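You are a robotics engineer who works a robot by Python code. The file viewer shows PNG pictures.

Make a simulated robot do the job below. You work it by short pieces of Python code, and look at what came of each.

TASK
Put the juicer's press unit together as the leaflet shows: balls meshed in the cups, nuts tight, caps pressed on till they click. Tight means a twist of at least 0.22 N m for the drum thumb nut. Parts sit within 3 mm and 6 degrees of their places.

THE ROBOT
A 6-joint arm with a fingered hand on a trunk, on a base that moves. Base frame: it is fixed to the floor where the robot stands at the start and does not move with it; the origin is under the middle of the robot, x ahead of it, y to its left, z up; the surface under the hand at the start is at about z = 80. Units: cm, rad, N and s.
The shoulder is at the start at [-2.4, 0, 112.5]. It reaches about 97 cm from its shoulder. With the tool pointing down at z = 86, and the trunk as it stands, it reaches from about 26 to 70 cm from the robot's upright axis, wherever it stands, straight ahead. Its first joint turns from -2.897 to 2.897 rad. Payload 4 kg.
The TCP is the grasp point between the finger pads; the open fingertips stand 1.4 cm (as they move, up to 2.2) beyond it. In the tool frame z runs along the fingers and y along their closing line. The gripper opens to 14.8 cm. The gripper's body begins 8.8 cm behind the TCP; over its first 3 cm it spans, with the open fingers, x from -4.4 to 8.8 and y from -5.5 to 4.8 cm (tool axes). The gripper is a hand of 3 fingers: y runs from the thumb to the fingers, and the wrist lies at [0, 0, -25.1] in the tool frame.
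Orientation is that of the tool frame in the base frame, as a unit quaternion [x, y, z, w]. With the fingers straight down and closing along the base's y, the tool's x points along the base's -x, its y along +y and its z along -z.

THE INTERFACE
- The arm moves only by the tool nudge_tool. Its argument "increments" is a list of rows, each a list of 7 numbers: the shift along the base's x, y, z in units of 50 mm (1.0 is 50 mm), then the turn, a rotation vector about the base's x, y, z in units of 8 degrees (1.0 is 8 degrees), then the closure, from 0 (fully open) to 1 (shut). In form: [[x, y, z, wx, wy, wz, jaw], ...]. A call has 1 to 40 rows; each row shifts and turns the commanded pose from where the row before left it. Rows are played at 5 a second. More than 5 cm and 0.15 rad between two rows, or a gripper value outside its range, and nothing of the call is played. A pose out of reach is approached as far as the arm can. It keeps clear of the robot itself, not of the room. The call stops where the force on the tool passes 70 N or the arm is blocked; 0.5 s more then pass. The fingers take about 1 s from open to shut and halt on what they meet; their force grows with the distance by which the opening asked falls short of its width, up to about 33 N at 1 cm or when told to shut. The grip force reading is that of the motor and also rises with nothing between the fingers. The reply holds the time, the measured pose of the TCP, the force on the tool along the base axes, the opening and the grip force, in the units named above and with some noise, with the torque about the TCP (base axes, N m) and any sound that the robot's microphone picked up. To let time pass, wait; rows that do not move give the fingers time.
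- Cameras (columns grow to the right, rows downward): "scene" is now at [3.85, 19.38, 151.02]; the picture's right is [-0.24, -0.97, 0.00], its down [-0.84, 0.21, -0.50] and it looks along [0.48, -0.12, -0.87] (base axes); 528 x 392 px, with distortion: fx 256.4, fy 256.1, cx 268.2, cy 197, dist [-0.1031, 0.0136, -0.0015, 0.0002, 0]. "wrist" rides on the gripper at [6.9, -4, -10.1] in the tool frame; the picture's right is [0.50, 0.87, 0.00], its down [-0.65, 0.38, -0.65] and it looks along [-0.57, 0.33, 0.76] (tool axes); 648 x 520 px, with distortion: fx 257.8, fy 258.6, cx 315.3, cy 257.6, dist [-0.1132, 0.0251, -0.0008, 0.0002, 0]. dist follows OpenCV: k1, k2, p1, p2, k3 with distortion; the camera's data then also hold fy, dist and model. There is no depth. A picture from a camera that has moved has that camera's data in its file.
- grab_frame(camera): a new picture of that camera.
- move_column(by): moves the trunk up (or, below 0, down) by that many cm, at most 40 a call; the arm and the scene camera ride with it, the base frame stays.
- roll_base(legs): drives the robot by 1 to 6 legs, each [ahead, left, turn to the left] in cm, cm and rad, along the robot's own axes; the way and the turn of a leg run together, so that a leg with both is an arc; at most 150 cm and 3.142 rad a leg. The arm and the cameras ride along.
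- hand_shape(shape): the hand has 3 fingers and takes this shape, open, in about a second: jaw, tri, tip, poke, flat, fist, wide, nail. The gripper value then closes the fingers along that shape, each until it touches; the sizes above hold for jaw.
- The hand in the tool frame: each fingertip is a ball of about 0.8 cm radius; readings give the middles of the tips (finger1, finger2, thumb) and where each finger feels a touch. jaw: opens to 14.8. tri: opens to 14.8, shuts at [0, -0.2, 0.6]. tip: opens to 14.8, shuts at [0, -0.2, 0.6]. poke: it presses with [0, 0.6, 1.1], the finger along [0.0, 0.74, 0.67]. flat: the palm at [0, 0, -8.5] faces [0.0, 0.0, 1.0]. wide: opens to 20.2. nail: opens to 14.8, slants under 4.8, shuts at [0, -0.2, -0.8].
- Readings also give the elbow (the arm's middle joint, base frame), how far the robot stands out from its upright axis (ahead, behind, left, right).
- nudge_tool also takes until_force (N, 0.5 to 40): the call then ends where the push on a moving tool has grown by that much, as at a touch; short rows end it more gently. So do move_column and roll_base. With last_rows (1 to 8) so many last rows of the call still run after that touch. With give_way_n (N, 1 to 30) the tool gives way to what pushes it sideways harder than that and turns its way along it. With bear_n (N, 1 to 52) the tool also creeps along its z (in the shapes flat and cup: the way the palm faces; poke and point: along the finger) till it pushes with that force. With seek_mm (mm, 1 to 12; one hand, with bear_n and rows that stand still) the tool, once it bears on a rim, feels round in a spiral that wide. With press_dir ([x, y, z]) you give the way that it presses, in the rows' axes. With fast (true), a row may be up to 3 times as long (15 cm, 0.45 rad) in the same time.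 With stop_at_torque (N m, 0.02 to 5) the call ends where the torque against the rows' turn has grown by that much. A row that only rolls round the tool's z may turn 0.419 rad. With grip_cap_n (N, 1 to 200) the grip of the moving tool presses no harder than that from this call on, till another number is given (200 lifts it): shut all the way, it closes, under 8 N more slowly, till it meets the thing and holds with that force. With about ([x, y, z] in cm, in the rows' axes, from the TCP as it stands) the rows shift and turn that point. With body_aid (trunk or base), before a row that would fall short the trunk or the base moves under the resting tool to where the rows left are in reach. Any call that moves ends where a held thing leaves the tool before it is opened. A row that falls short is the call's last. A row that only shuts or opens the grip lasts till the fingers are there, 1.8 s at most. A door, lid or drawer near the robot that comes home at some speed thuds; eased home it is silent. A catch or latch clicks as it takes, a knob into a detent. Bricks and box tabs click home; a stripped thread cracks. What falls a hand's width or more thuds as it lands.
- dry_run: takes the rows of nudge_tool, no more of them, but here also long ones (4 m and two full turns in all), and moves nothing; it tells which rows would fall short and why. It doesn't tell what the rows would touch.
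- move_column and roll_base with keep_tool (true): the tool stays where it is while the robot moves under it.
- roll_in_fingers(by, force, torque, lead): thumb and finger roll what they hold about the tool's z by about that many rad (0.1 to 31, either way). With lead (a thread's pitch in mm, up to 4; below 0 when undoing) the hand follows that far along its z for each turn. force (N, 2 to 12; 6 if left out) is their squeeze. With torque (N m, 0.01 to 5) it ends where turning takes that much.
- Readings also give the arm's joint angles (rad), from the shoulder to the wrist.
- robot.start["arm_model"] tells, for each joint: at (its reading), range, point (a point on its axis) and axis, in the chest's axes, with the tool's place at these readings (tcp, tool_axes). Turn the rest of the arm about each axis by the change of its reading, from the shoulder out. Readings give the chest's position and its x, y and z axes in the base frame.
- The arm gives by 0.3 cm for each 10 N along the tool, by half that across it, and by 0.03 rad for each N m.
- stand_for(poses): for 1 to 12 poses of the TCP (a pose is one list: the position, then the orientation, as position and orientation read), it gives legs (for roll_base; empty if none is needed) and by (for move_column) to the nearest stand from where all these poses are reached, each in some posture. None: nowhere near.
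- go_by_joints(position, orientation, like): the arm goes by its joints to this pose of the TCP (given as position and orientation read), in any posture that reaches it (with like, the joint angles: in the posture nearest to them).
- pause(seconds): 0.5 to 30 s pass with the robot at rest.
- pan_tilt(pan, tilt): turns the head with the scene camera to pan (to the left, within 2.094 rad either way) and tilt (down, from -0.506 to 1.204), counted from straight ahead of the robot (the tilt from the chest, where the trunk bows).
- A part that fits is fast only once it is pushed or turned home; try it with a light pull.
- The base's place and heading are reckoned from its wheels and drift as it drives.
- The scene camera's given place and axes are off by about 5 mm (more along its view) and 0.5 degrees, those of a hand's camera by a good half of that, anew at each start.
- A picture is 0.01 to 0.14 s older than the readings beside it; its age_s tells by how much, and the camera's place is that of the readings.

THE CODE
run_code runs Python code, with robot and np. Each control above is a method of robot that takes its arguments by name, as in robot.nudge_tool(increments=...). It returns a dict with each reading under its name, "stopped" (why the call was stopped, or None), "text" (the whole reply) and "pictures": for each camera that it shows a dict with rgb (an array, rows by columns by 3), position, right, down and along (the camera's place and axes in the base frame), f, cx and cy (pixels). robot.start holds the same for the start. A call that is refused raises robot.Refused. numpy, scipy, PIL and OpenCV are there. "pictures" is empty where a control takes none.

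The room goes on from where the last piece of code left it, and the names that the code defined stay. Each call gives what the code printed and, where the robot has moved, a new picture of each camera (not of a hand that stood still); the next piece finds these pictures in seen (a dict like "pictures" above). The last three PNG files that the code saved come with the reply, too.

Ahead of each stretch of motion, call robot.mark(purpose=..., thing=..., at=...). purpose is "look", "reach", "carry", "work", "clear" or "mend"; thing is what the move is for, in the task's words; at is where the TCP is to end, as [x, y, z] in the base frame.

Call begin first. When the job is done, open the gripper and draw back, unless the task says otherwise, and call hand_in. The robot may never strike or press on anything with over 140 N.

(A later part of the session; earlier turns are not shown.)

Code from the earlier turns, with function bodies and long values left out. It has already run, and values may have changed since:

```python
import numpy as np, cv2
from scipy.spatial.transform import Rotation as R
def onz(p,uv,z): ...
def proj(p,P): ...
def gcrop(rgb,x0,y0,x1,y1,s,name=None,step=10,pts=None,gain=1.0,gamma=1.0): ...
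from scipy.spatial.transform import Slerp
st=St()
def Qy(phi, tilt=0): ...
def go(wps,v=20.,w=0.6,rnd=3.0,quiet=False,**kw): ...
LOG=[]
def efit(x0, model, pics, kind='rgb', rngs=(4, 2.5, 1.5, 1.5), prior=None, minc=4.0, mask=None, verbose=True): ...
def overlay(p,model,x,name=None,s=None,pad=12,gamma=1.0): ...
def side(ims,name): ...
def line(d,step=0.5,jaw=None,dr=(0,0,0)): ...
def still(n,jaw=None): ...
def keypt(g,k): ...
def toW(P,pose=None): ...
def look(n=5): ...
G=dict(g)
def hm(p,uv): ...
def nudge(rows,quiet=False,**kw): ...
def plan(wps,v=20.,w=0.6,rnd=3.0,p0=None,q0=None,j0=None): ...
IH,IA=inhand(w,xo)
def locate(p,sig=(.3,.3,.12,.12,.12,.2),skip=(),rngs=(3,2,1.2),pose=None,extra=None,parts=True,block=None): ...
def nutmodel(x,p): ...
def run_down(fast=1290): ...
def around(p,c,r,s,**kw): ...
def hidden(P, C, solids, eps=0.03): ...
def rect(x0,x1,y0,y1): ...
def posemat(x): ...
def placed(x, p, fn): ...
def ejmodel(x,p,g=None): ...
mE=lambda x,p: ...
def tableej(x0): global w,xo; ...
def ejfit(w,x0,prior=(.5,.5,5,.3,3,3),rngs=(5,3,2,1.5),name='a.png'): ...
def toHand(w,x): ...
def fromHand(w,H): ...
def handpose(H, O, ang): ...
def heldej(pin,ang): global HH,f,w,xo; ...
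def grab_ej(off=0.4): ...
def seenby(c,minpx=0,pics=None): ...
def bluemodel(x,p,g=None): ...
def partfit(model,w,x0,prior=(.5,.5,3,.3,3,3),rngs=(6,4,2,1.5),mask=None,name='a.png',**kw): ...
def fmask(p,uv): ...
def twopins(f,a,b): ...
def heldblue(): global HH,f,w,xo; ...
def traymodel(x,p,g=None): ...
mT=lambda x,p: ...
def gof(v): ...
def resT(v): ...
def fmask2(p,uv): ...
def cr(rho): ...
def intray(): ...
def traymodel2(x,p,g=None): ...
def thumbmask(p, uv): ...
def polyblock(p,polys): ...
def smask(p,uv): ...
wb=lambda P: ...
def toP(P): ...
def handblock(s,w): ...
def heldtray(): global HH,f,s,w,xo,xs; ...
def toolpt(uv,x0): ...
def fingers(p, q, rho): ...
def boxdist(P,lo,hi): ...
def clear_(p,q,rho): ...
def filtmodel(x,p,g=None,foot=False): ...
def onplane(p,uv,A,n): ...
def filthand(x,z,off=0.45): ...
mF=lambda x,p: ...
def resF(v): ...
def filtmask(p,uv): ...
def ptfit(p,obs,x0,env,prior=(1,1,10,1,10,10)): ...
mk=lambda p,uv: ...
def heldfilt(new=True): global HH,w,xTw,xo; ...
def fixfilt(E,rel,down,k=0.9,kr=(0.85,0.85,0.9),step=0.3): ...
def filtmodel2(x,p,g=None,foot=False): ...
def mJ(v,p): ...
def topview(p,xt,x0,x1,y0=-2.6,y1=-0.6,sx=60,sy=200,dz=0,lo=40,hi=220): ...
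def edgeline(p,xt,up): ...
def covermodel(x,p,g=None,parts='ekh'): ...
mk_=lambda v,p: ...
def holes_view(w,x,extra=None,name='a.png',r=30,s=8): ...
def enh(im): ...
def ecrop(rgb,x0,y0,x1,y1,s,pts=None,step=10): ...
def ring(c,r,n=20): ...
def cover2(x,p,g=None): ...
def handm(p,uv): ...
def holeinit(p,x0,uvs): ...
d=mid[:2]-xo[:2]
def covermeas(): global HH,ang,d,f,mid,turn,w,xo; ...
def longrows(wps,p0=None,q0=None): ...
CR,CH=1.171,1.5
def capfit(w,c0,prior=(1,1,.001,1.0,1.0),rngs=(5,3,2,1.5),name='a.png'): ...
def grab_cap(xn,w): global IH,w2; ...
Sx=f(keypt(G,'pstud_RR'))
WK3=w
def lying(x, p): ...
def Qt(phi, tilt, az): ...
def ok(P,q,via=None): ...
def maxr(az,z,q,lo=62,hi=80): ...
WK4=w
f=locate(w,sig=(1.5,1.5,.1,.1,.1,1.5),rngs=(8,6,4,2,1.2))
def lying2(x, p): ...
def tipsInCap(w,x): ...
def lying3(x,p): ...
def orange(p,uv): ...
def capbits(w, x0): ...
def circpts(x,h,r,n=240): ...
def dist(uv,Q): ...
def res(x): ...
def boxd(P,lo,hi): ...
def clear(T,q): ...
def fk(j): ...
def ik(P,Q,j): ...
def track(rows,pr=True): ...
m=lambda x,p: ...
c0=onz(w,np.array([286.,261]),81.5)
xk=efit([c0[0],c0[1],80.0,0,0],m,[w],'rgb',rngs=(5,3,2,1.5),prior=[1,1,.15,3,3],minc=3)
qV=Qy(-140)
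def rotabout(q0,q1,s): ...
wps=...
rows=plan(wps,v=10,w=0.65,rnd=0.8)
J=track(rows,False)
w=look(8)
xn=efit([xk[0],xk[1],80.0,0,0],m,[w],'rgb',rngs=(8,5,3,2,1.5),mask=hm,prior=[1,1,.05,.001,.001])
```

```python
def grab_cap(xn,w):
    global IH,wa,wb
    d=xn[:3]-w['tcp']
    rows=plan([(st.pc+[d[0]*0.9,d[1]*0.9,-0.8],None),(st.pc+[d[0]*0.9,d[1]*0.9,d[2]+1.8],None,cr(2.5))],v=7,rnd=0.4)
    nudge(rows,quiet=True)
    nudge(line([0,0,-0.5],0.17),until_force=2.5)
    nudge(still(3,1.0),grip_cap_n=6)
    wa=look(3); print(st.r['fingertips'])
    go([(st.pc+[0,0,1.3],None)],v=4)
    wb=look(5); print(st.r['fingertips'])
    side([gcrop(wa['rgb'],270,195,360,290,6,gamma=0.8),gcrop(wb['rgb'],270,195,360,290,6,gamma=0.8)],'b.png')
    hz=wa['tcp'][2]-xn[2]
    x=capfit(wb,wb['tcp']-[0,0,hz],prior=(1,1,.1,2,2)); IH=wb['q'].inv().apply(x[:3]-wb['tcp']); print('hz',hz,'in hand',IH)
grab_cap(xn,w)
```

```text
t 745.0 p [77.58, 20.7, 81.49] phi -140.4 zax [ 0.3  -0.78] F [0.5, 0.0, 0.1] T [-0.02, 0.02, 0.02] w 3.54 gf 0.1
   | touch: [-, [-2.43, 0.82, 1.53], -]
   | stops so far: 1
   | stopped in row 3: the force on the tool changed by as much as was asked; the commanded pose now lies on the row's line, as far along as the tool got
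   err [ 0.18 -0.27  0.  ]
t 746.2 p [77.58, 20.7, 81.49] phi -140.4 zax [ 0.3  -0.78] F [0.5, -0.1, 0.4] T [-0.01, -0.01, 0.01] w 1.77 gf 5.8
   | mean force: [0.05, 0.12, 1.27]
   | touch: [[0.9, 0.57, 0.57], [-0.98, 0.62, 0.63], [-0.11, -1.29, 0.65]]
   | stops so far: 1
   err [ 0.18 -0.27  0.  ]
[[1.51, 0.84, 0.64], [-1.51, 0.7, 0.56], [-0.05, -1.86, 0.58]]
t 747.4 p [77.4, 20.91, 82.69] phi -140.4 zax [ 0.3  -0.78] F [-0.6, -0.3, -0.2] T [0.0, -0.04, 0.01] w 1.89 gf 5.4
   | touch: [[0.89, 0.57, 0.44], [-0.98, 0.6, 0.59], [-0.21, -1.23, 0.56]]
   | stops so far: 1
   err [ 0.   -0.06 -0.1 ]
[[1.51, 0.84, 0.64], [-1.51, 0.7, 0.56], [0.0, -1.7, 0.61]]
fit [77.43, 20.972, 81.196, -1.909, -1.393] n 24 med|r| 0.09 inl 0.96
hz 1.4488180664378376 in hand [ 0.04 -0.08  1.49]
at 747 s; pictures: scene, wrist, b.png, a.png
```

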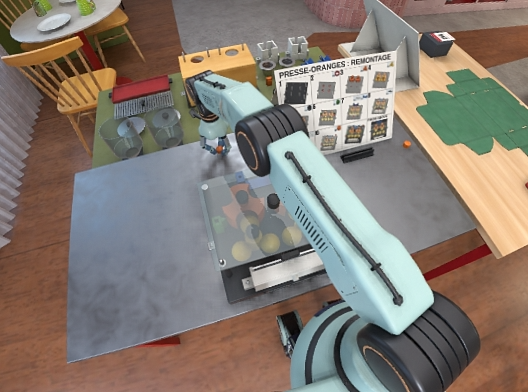

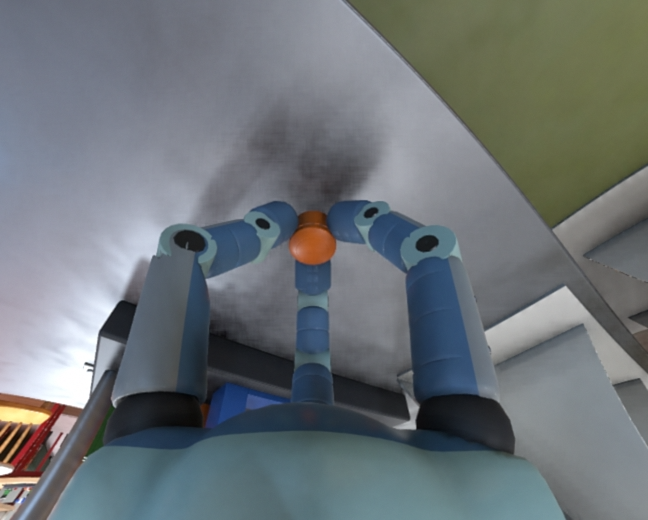

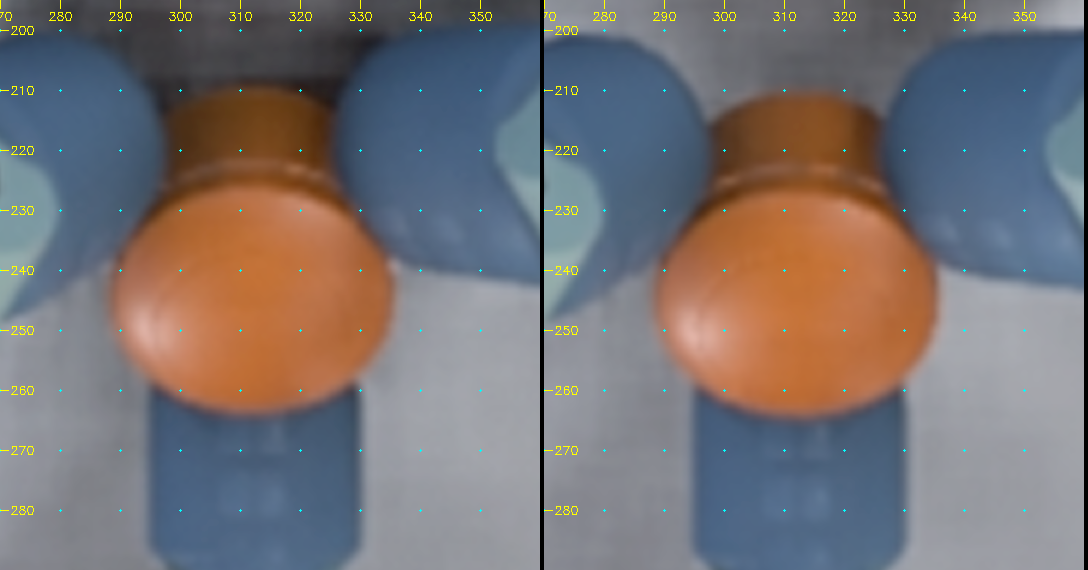

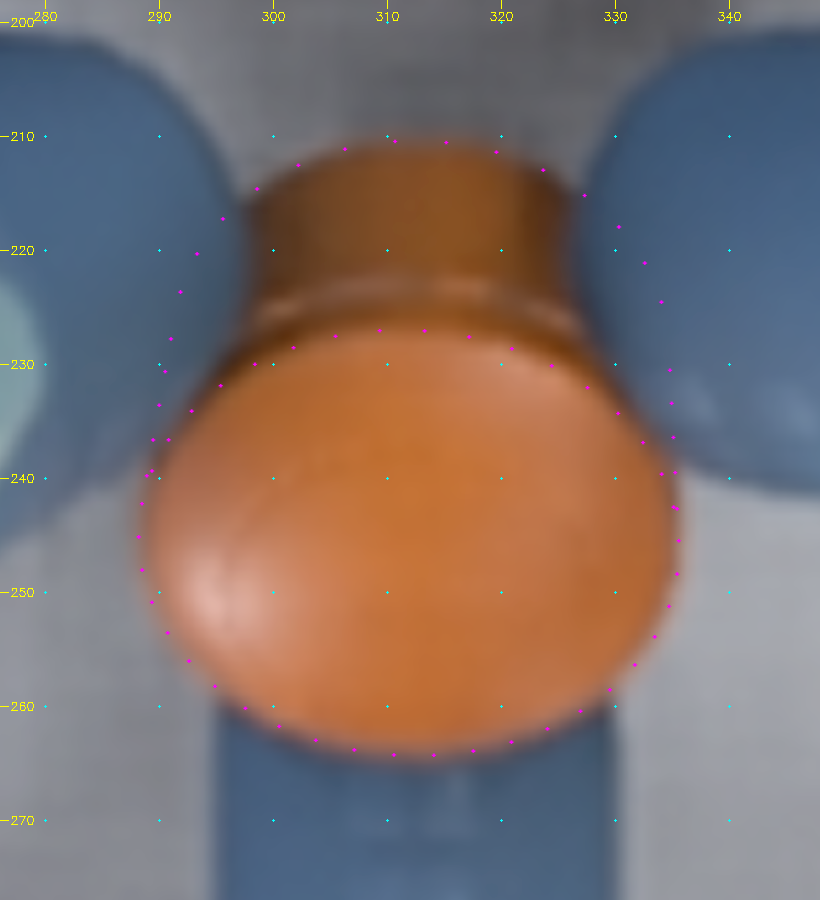

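```python
S1=toW(keypt(G,'pstud_FL')); qF=Qy(-70); tgt=S1[:2]-qF.apply(IH)[:2]+[0.03,0.1]; print(S1,tgt)
wps=[([68,33.5,87.5],Qy(-120)),([52,34,98.5],Qy(-95)),([tgt[0]+2,tgt[1]+1.5,100.3],Qy(-72)),([tgt[0],tgt[1],99.6],qF)]
rows=plan(wps,v=16,w=0.6,rnd=3.0); tx=robot.dry_run(increments=rows)['text']; print(len(rows),tx[:150])
def capmeas(k):
    global w,xk,f,Sx,d
    w=look(10)
    xk=capfit(w,w['tcp']+w['q'].apply(IH),prior=(.3,.3,.05,1.5,1.5),name='b.png')
    f=locate(w); Sx=f(keypt(G,'pstud_'+k)); d=Sx-xk[:3]; print(Sx,'d',d)
    E=np.vstack([ring(f(keypt(G,'post_'+k)),0.88,30),ring(Sx,0.49,16)])
    gcrop(w['rgb'],270,140,360,275,7,'a.png',pts=proj(w,E))
if tx.startswith('every'):
    robot.mark(purpose='carry',thing='first orange cap',at=[float(tgt[0]),float(tgt[1]),96.5])
    nudge(rows); capmeas('FL'); WK12=w
```

```text
[33.84 24.56 96.  ] [33.94 24.61]
21 every row is in reach
fingertips at the last pose, as now bent (base frame): [[35.1, 26.0, 99.0], [34.6, 23.0, 99.0], [32.4, 24.9, 99.0]]
t 752.0 p [34.21, 24.73, 99.37] phi -70.3 zax [ 0.32 -0.03] F [-0.5, -1.6, 0.8] T [0.02, 0.02, -0.01] w 1.86 gf 6.2
   | touch: [[0.95, 0.69, 0.53], [-1.02, 0.56, 0.65], [-0.13, -1.14, 0.61]]
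   | stops so far: 1
   err [ 0.27  0.12 -0.23]
fit [34.15, 24.767, 97.857, -0.839, -0.038] n 23 med|r| 0.11 inl 1.00
rigid [-0.03 -0.08 -0.04  0.06  0.09  0.02] sd [0.02 0.02 0.03 0.06 0.07 0.04] n 314 med 0.30 inl 0.70
[33.8  24.48 95.96] d [-0.35 -0.29 -1.89]
at 752 s; pictures: scene, wrist, b.png, a.png
```

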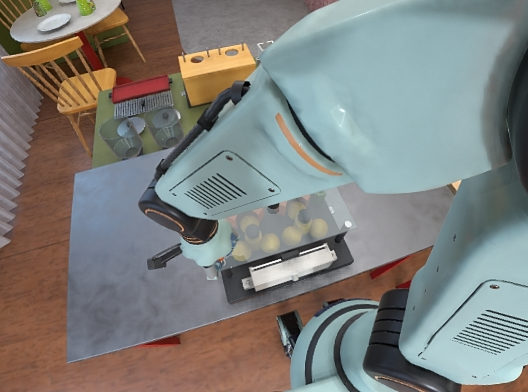

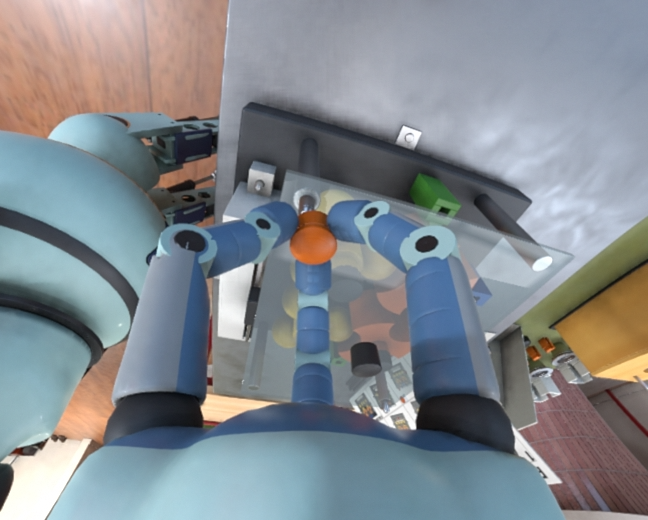

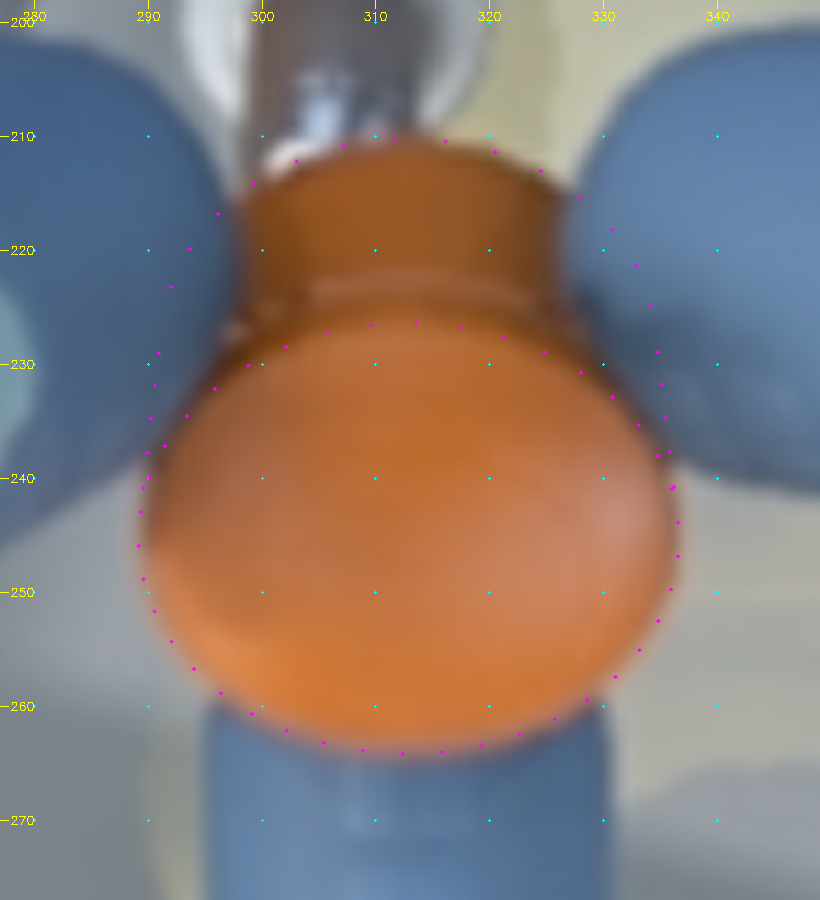

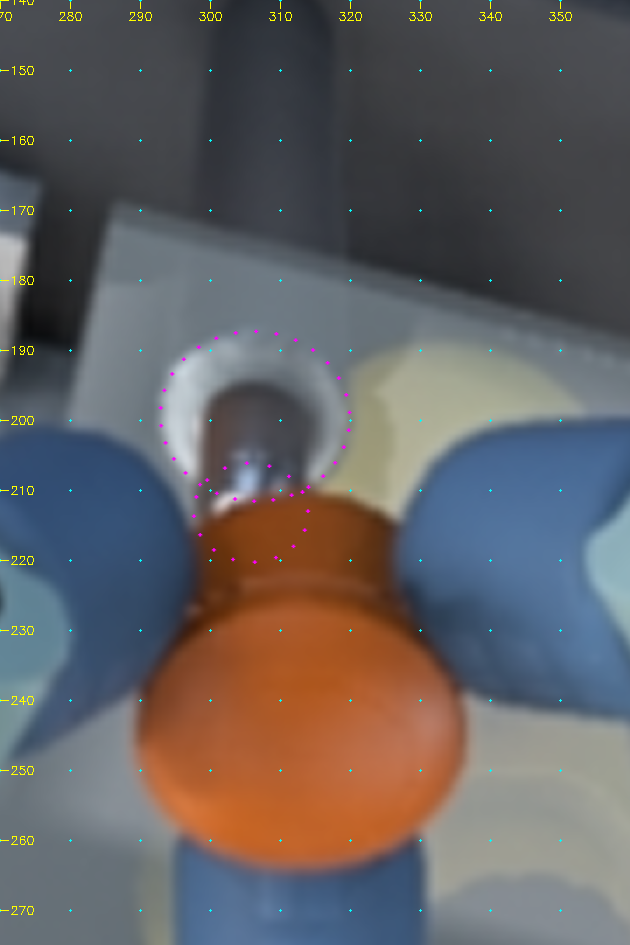

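```python
IH=w['q'].inv().apply(xk[:3]-w['tcp'])
nudge(line([d[0]*0.95,d[1]*0.95,-1.3],0.45))
capmeas('FL'); WK13=w
```

```text
t 753.0 p [33.86, 24.38, 98.27] phi -70.3 zax [ 0.23 -0.1 ] F [-0.2, -0.6, -0.1] T [-0.03, 0.01, 0.02] w 1.86 gf 5.9
   | touch: [[0.95, 0.68, 0.62], [-0.94, 0.59, 0.6], [-0.05, -1.19, 0.62]]
   | stops so far: 1
   err [ 0.26  0.04 -0.03]
fit [33.799, 24.436, 96.77, -0.541, -0.275] n 23 med|r| 0.15 inl 0.96
rigid [ 0.02  0.02 -0.04  0.04  0.08  0.02] sd [0.02 0.02 0.03 0.05 0.07 0.04] n 325 med 0.27 inl 0.73
[33.85 24.58 95.97] d [ 0.06  0.14 -0.8 ]
at 753 s; pictures: scene, wrist, b.png, a.png
```

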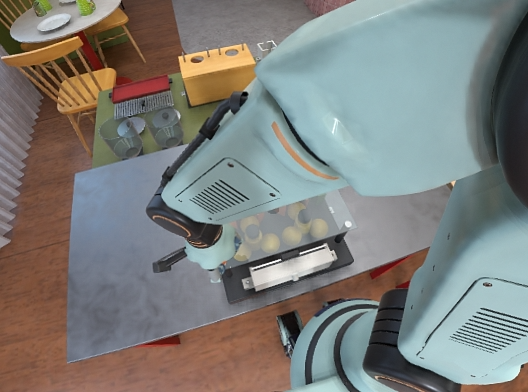

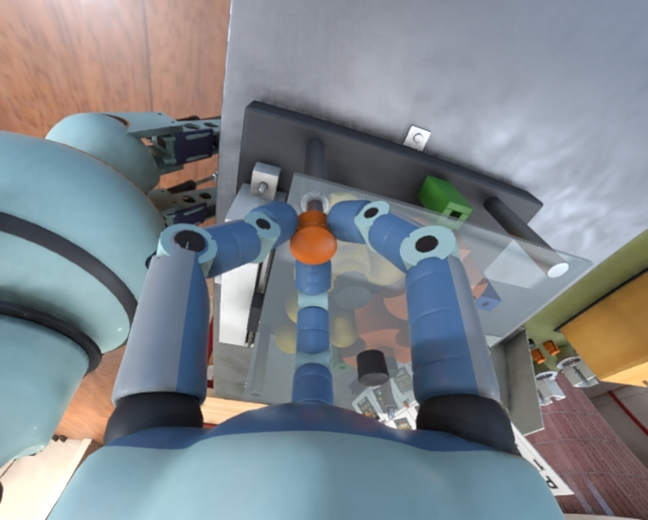

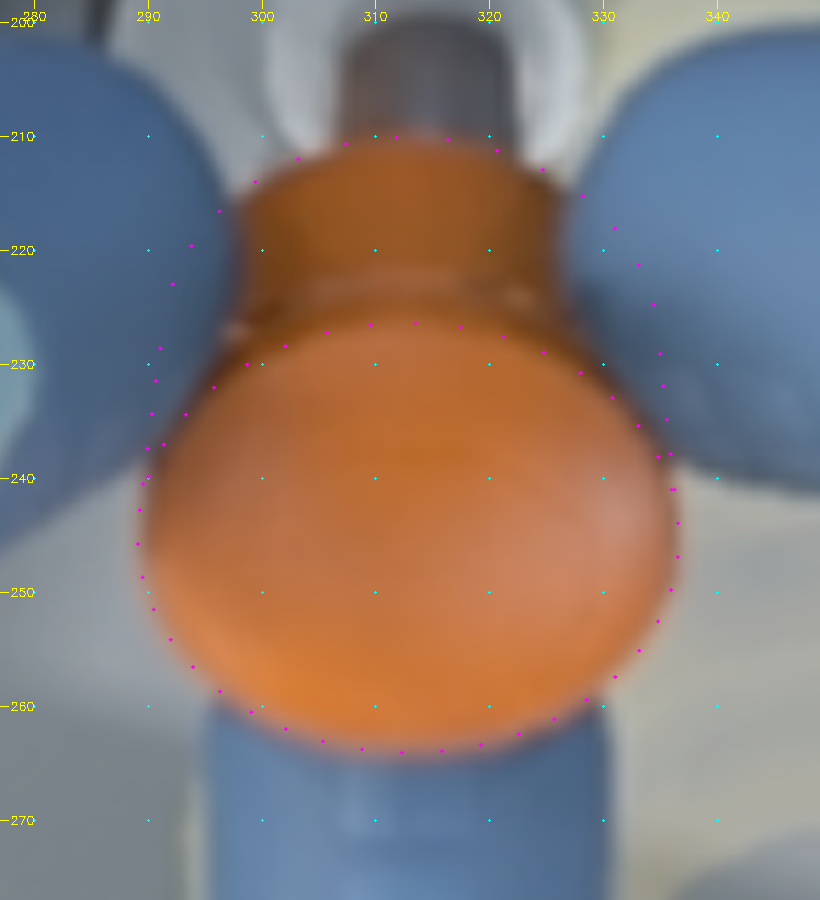

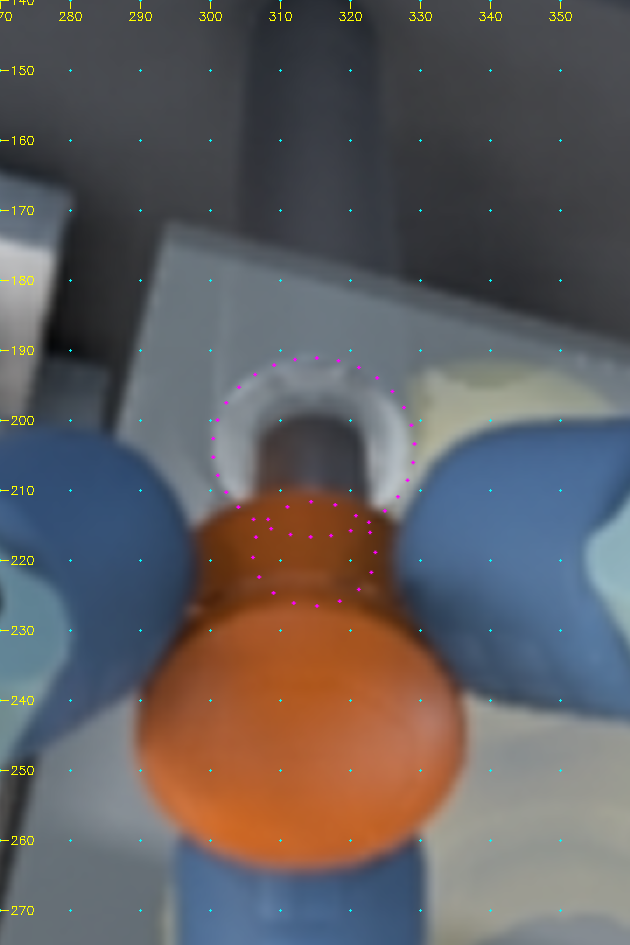

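```python
nudge(line([d[0]*0.9,d[1]*0.85,-0.3],0.3),quiet=True)
nudge(line([0,0,-1.8],0.2),until_force=4)
capmeas('FL'); WK14=w
```

```text
t 755.7 p [33.78, 24.48, 97.05] phi -70.2 zax [ 0.63 -0.22] F [-1.3, 1.5, 0.5] T [0.04, -0.01, -0.03] w 1.86 gf 5.6
   | touch: [[0.97, 0.71, 0.62], [-0.97, 0.52, 0.48], [-0.05, -1.25, 0.54]]
   | stops so far: 1
   | stopped in row 7: the force on the tool changed by as much as was asked; the commanded pose now lies on the row's line, as far along as the tool got
   err [0.13 0.02 0.  ]
fit [33.732, 24.545, 95.531, -0.491, -0.256] n 23 med|r| 0.13 inl 1.00
rigid [-0.08 -0.08  0.03  0.09  0.16  0.08] sd [0.02 0.02 0.03 0.05 0.08 0.04] n 285 med 0.24 inl 0.72
[33.76 24.48 96.03] d [ 0.02 -0.06  0.5 ]
at 756 s; pictures: scene, wrist, b.png, a.png
```

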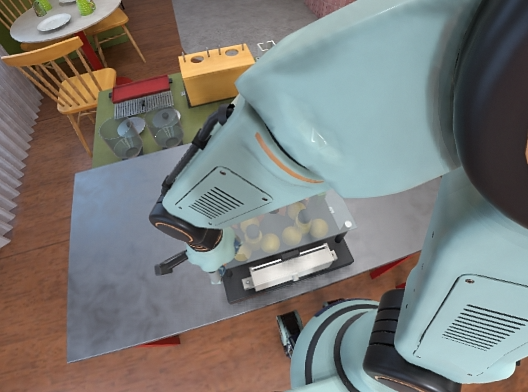

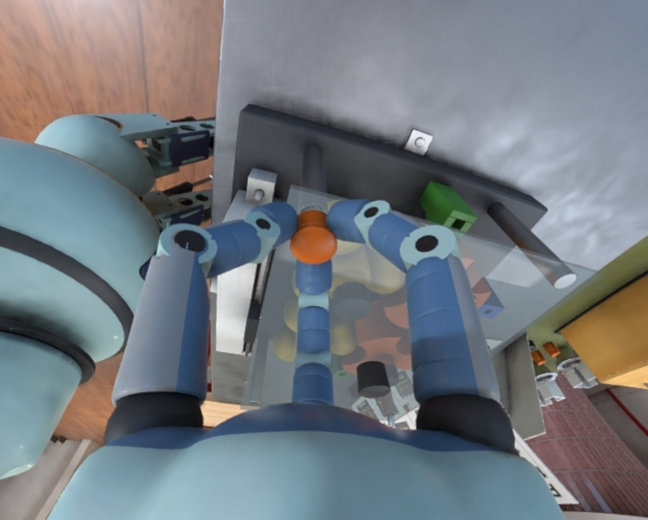

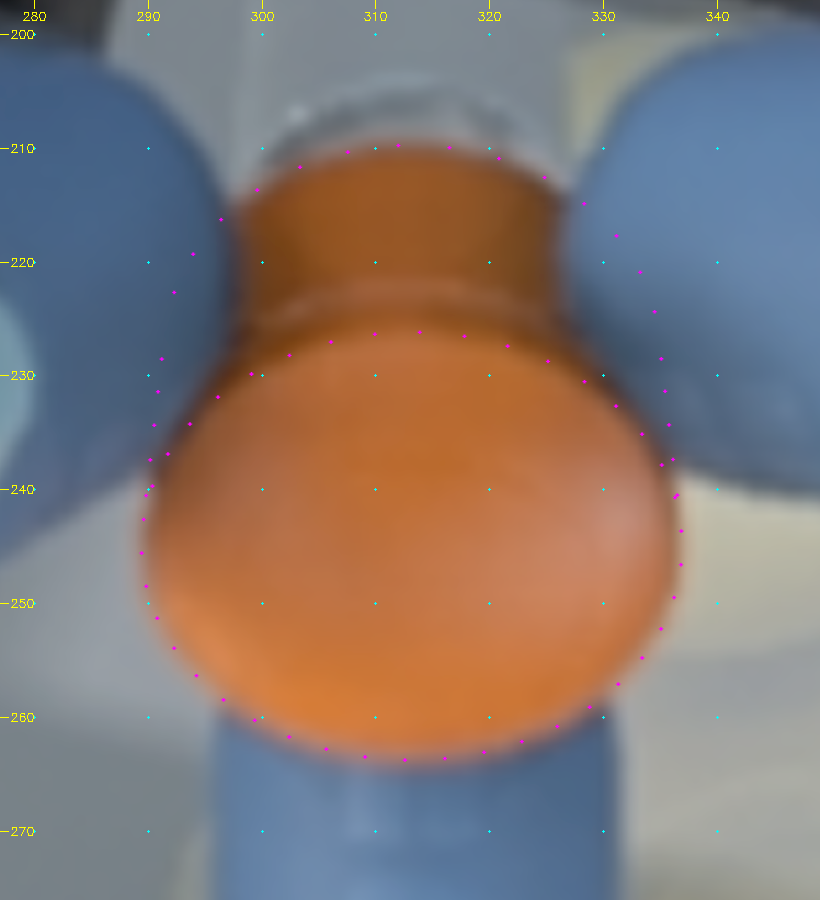

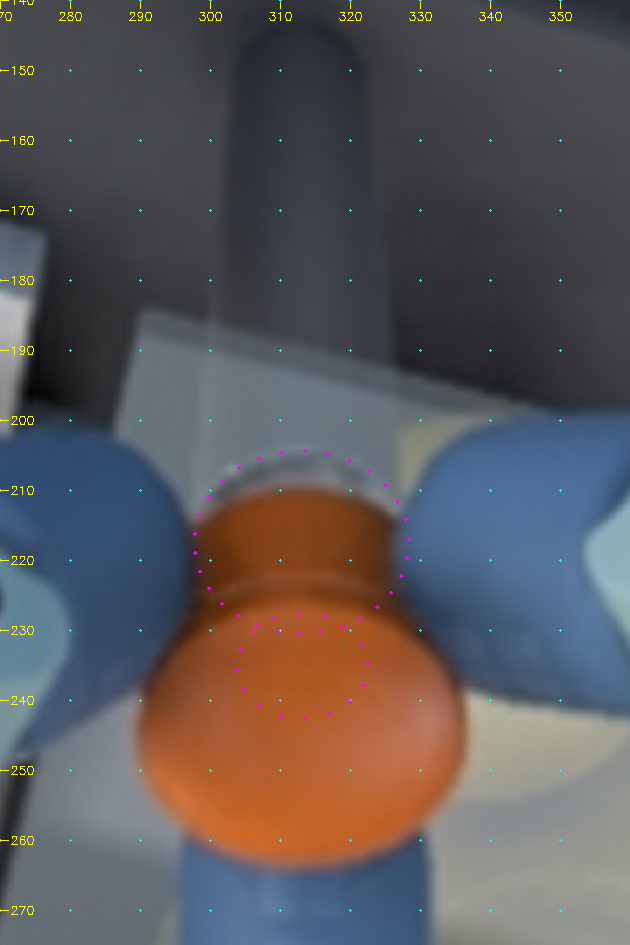

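```python
robot.mark(purpose='work',thing='first orange cap: press till it clicks',at=[33.8,24.5,96.3])
nudge(line([-0.04,0.05,-0.2],0.2)+line([0,0,-0.8],0.2),until_force=12)
capmeas('FL'); WK15=w
```

```text
t 757.7 p [33.76, 24.62, 96.75] phi -70.4 zax [0.9 0. ] F [-0.7, 1.0, 2.0] T [0.01, 0.04, -0.03] w 1.95 gf 6.5
   | touch: [[1.06, 0.68, 0.63], [-1.15, 0.62, 0.64], [-0.04, -1.27, 0.7]]
   | stops so far: 1
   | stopped in row 6: the force on the tool changed by as much as was asked; the commanded pose now lies on the row's line, as far along as the tool got
   err [0.15 0.11 0.  ]
fit [33.751, 24.606, 95.228, -0.314, 0.301] n 24 med|r| 0.10 inl 1.00
rigid [-0.04  0.03  0.11  0.06  0.09 -0.08] sd [0.02 0.02 0.03 0.05 0.08 0.05] n 267 med 0.24 inl 0.76
[33.79 24.59 96.11] d [ 0.04 -0.02  0.88]
at 758 s; pictures: scene, wrist, b.png, a.png
```

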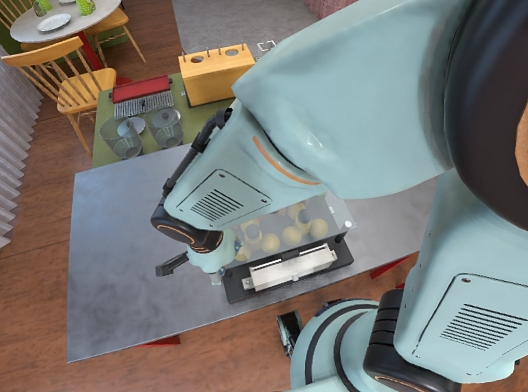

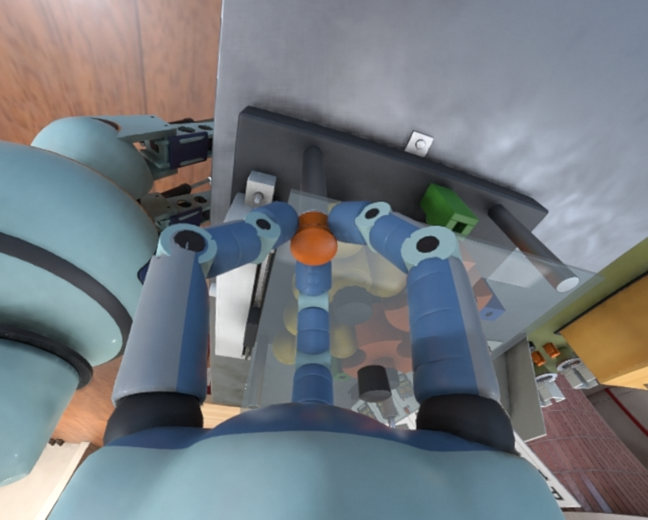

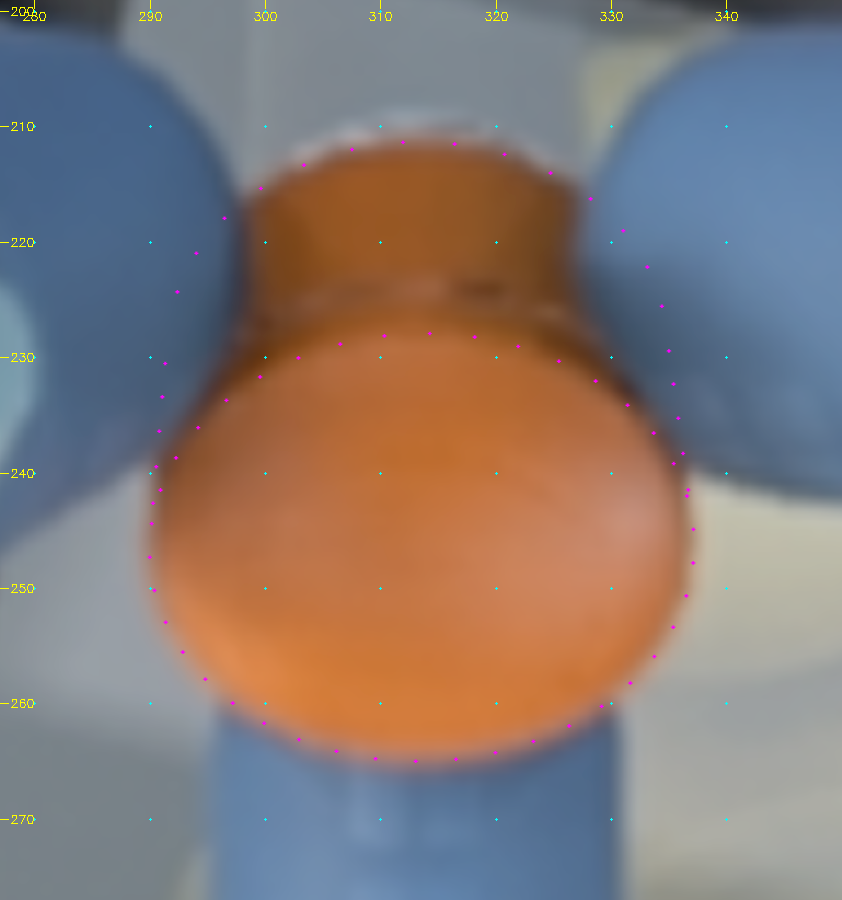

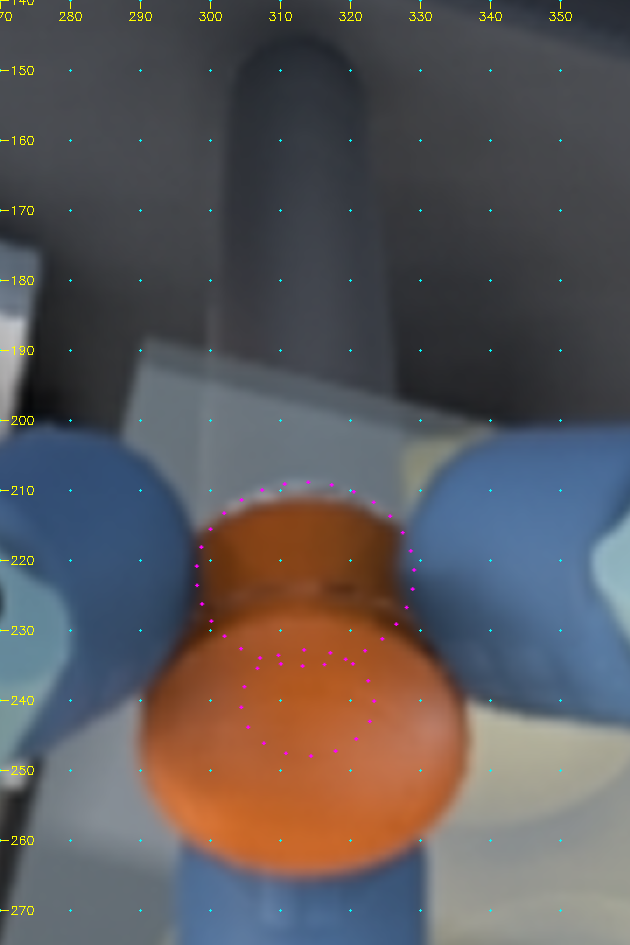

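```python
nudge(still(1)+line([0,0,-1.3],0.2),until_force=26,grip_cap_n=14)
print(st.r['text'][-400:])
capmeas('FL'); WK16=w
```

```text
t 759.6 p [33.75, 24.61, 96.73] phi -70.4 zax [0.9 0. ] F [0.7, 0.9, 2.4] T [0.03, 0.03, 0.02] w 1.89 gf 14.1
   | touch: [[1.01, 0.64, 0.62], [-0.96, 0.71, 0.6], [-0.15, -1.11, 0.46]]
   | stops so far: 1
   | stopped in row 7: the force on the tool changed by as much as was asked; the commanded pose now lies on the row's line, as far along as the tool got
   err [0.14 0.1  0.  ]
t x, y, heading: [12.78, -1.11, 0.001]
stands out: [26.3, 27.8, 35.7, 26.0]
chest position: [7.32, -1.15, 112.95]
chest axes: [[0.9912, 0.0019, -0.1323], [-0.0019, 1.0, 0.0001], [0.1323, 0.0001, 0.9912]]
head pan, tilt: [-0.239, 1.051]
stops so far: 1
stopped in row 7: the force on the tool changed by as much as was asked; the commanded pose now lies on the row's line, as far along as the tool got
fit [33.747, 24.606, 95.246, 0.063, -0.149] n 20 med|r| 0.08 inl 0.90
rigid [-0.04  0.02  0.11  0.08  0.06 -0.06] sd [0.02 0.02 0.03 0.05 0.08 0.04] n 268 med 0.23 inl 0.74
[33.79 24.58 96.11] d [ 0.04 -0.03  0.86]
at 760 s; pictures: scene, wrist, b.png, a.png
```

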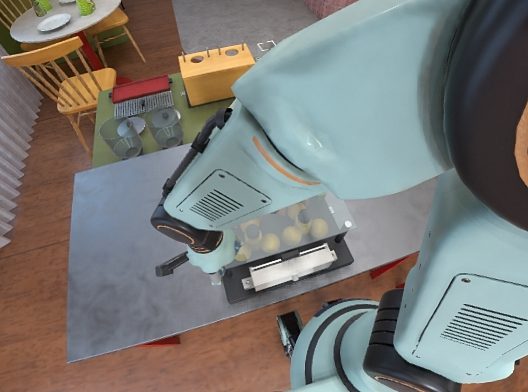

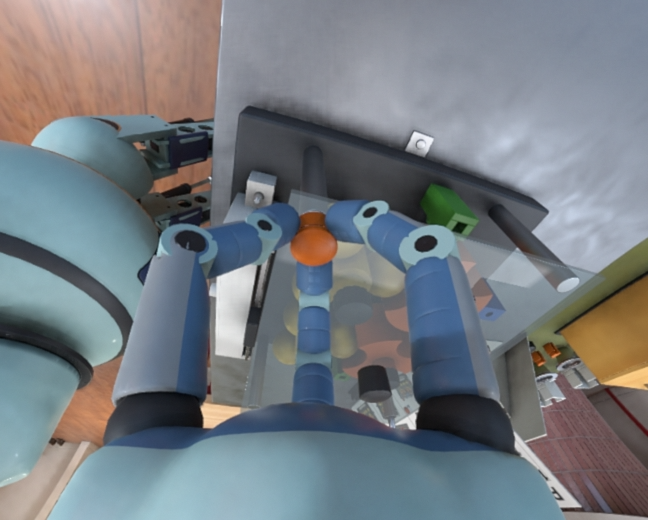

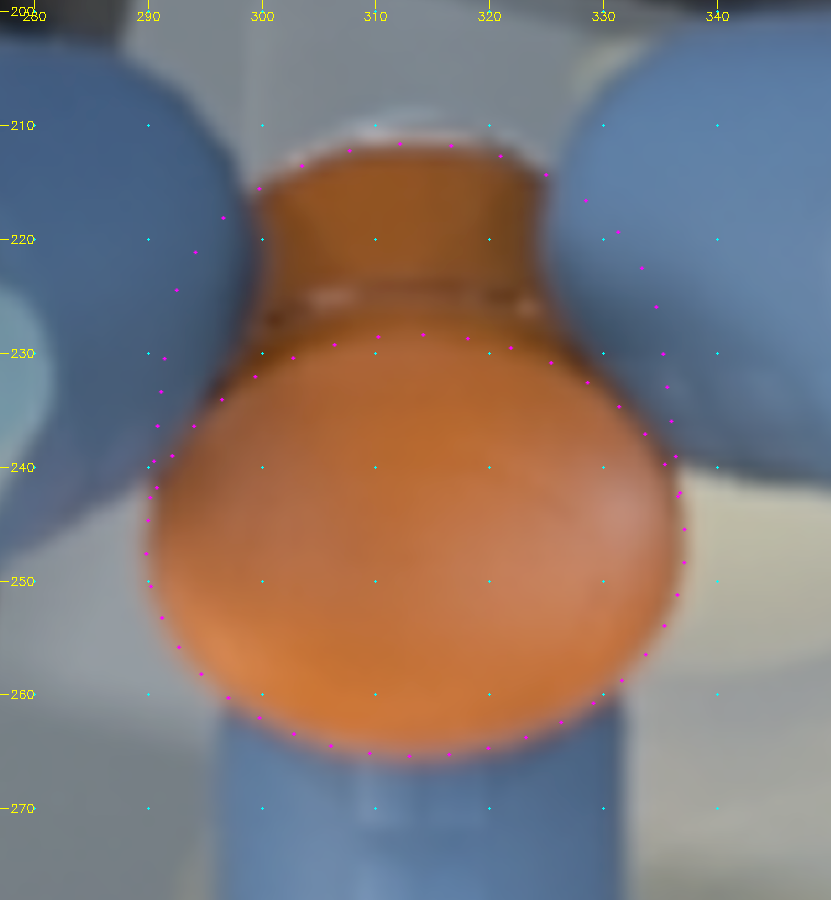

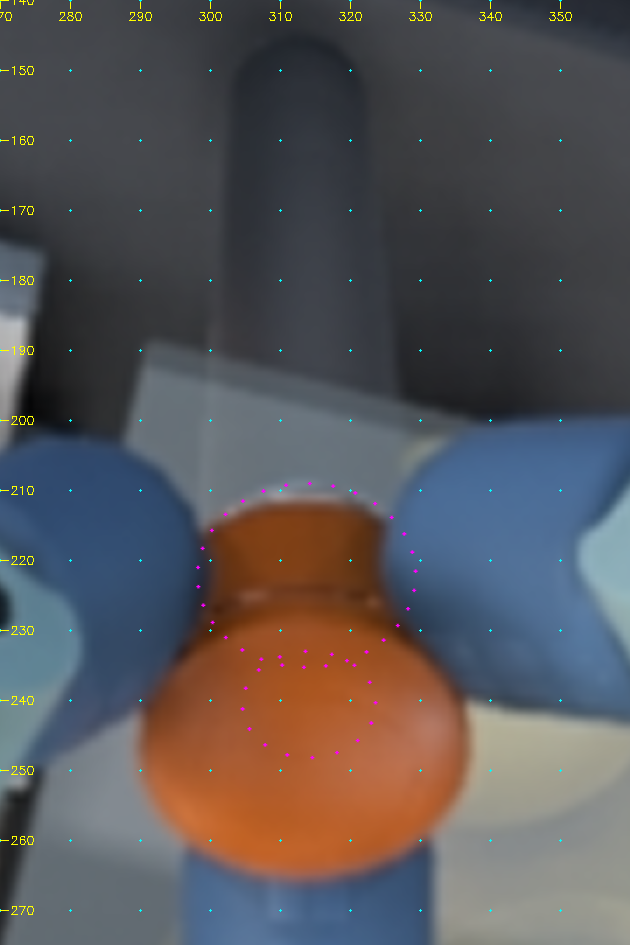

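```python
nudge(line([0,0,-0.6],0.3)+line([0,0,-1.3],0.15),until_force=40,grip_cap_n=20)
capmeas('FL'); WK17=w
```

```text
t 762.2 p [33.64, 24.63, 96.58] phi -70.2 zax [0.41 0.04] F [-0.6, 0.7, 5.3] T [0.0, 0.06, 0.02] w 2.09 gf 19.8
   | touch: [[1.05, 0.61, 0.54], [-1.0, 0.52, 0.43], [-0.1, -1.23, 0.63]]
   | stops so far: 1
   | stopped in row 11: the force on the tool changed by as much as was asked; the commanded pose now lies on the row's line, as far along as the tool got
   err [0.03 0.12 0.  ]
fit [33.631, 24.608, 95.168, 0.522, -0.362] n 21 med|r| 0.13 inl 0.95
rigid [-0.16  0.01  0.04 -0.08  0.07 -0.03] sd [0.02 0.02 0.03 0.05 0.09 0.05] n 259 med 0.21 inl 0.75
[33.68 24.57 96.04] d [ 0.05 -0.04  0.87]
at 762 s; pictures: scene, wrist, b.png, a.png
```

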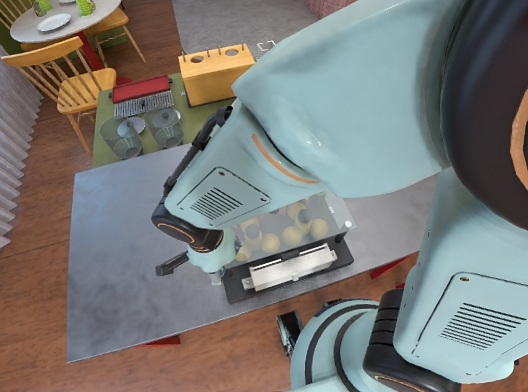

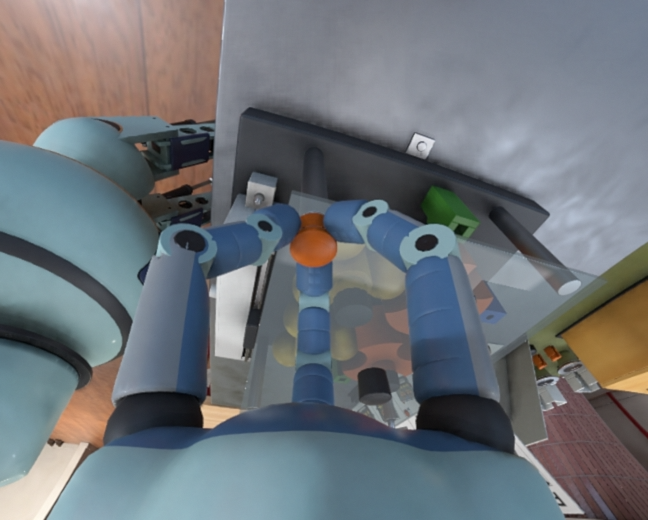

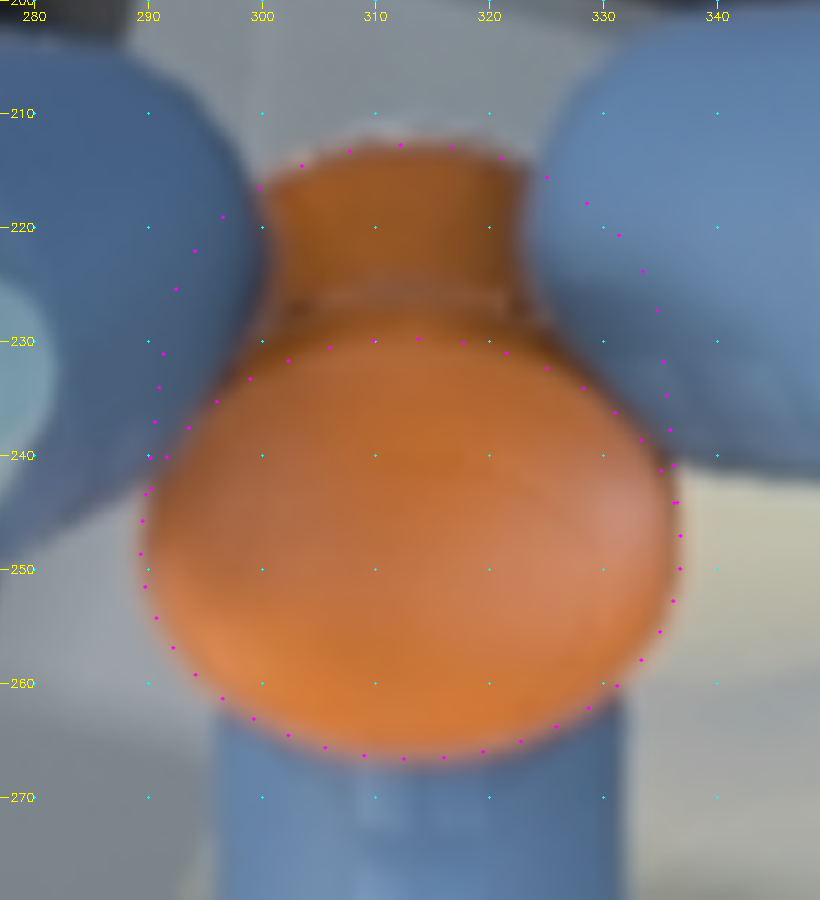

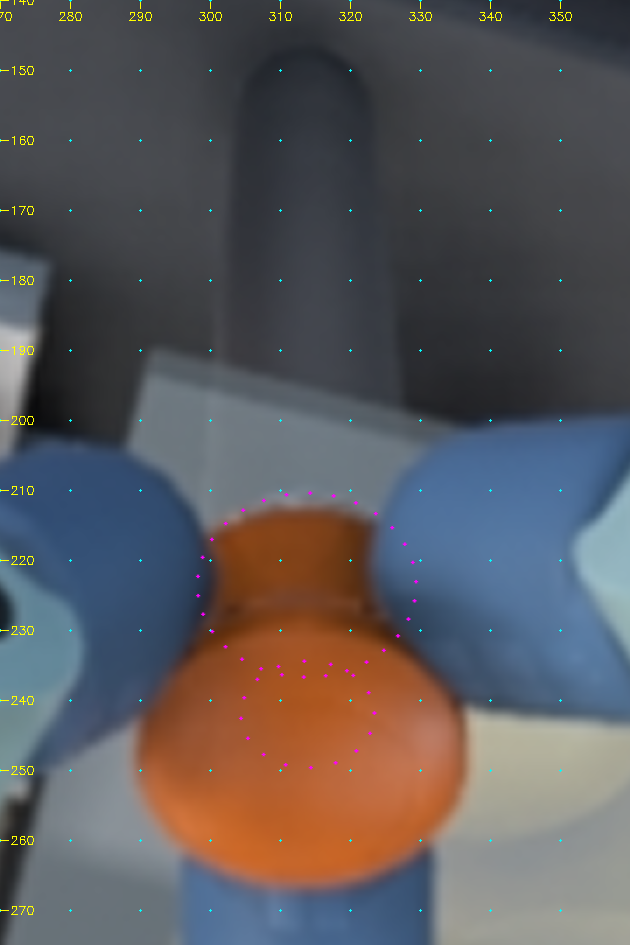

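```python
for L_ in LOG:
    t_=L_['r']['text']
    if 'heard' in t_: print(L_['r']['time_s'],[l for l in t_.split('\n') if 'heard' in l])
def handm2(p,uv):
    u,v=uv.T
    ok=(u>2)&(u<646)&(v>2)&(v<390)
    ok&=~((u>110)&(u<215)&(v>218))&~((u>398)&(u<505)&(v>218))&~((u>288)&(u<338)&(v>205))&~((u>195)&(u<425)&(v>196)&(v<280))
    return ok
for nm,p in (('WK12',WK12),('WK13',WK13),('WK14',WK14),('WK17',WK17),('WK3',WK3)):
    f=locate(p) ; mid,ang=twopins(f,'pstud_RR','pstud_FL'); zp=f(keypt(G,'post_FL' if nm!='WK3' else 'post_RR'))[2]
    x=efit([mid[0],mid[1],ang+180-34.13,zp+0.1,0,0],cover2,[p],rngs=(3,2,1.5,1.2),prior=(.05,.05,.2,.4,.3,.3),mask=handm2,minc=1.5); print(nm,'cover bottom - post top',x[3]-zp)
    if nm=='WK12': P_=cover2(x,p); gcrop(p['rgb'],240,140,600,340,3,'a.png',step=20,pts=proj(p,P_[0][P_[2]]))
side([ecrop(WK12['rgb'],275,160,340,225,9),ecrop(WK12['rgb'],515,230,580,295,9)],'b.png')
side([ecrop(WK3['rgb'],90,105,160,175,9),ecrop(WK4['rgb'],0,100,70,170,9)],'c.png')
```

```text
721.9 ['heard: thud']
rigid [-0.03 -0.08 -0.04  0.06  0.09  0.02] sd [0.02 0.02 0.03 0.06 0.07 0.04] n 314 med 0.30 inl 0.70
fit [45.076, 10.014, 93.937, 94.644, 0.187, 0.068] n 238 med|r| 0.18 inl 0.86
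WK12 cover bottom - post top 0.3583293713121236
rigid [ 0.02  0.02 -0.04  0.04  0.08  0.02] sd [0.02 0.02 0.03 0.05 0.07 0.04] n 325 med 0.27 inl 0.73
fit [45.122, 10.094, 93.944, 94.626, 0.124, 0.071] n 230 med|r| 0.22 inl 0.87
WK13 cover bottom - post top 0.3387677569750309
rigid [-0.08 -0.08  0.03  0.09  0.16  0.08] sd [0.02 0.02 0.03 0.05 0.08 0.04] n 285 med 0.24 inl 0.72
fit [45.021, 10.023, 94.013, 94.645, 0.088, 0.098] n 176 med|r| 0.18 inl 0.86
WK14 cover bottom - post top 0.289228721341118
rigid [-0.16  0.01  0.04 -0.08  0.07 -0.03] sd [0.02 0.02 0.03 0.05 0.09 0.05] n 259 med 0.21 inl 0.75
fit [44.925, 10.087, 93.856, 94.727, -0.146, 0.057] n 143 med|r| 0.13 inl 0.90
WK17 cover bottom - post top 0.36433217213952673
rigid [ 0.08 -0.12  0.05 -0.03 -0.11 -0.3 ] sd [0.02 0.03 0.04 0.1  0.08 0.06] n 120 med 0.26 inl 0.88
fit [45.66, 9.865, 93.456, 94.646, -0.011, 0.566] n 105 med|r| 0.26 inl 0.82
WK3 cover bottom - post top 0.2787603508124761
at 762 s; pictures: a.png, b.png, c.png
```

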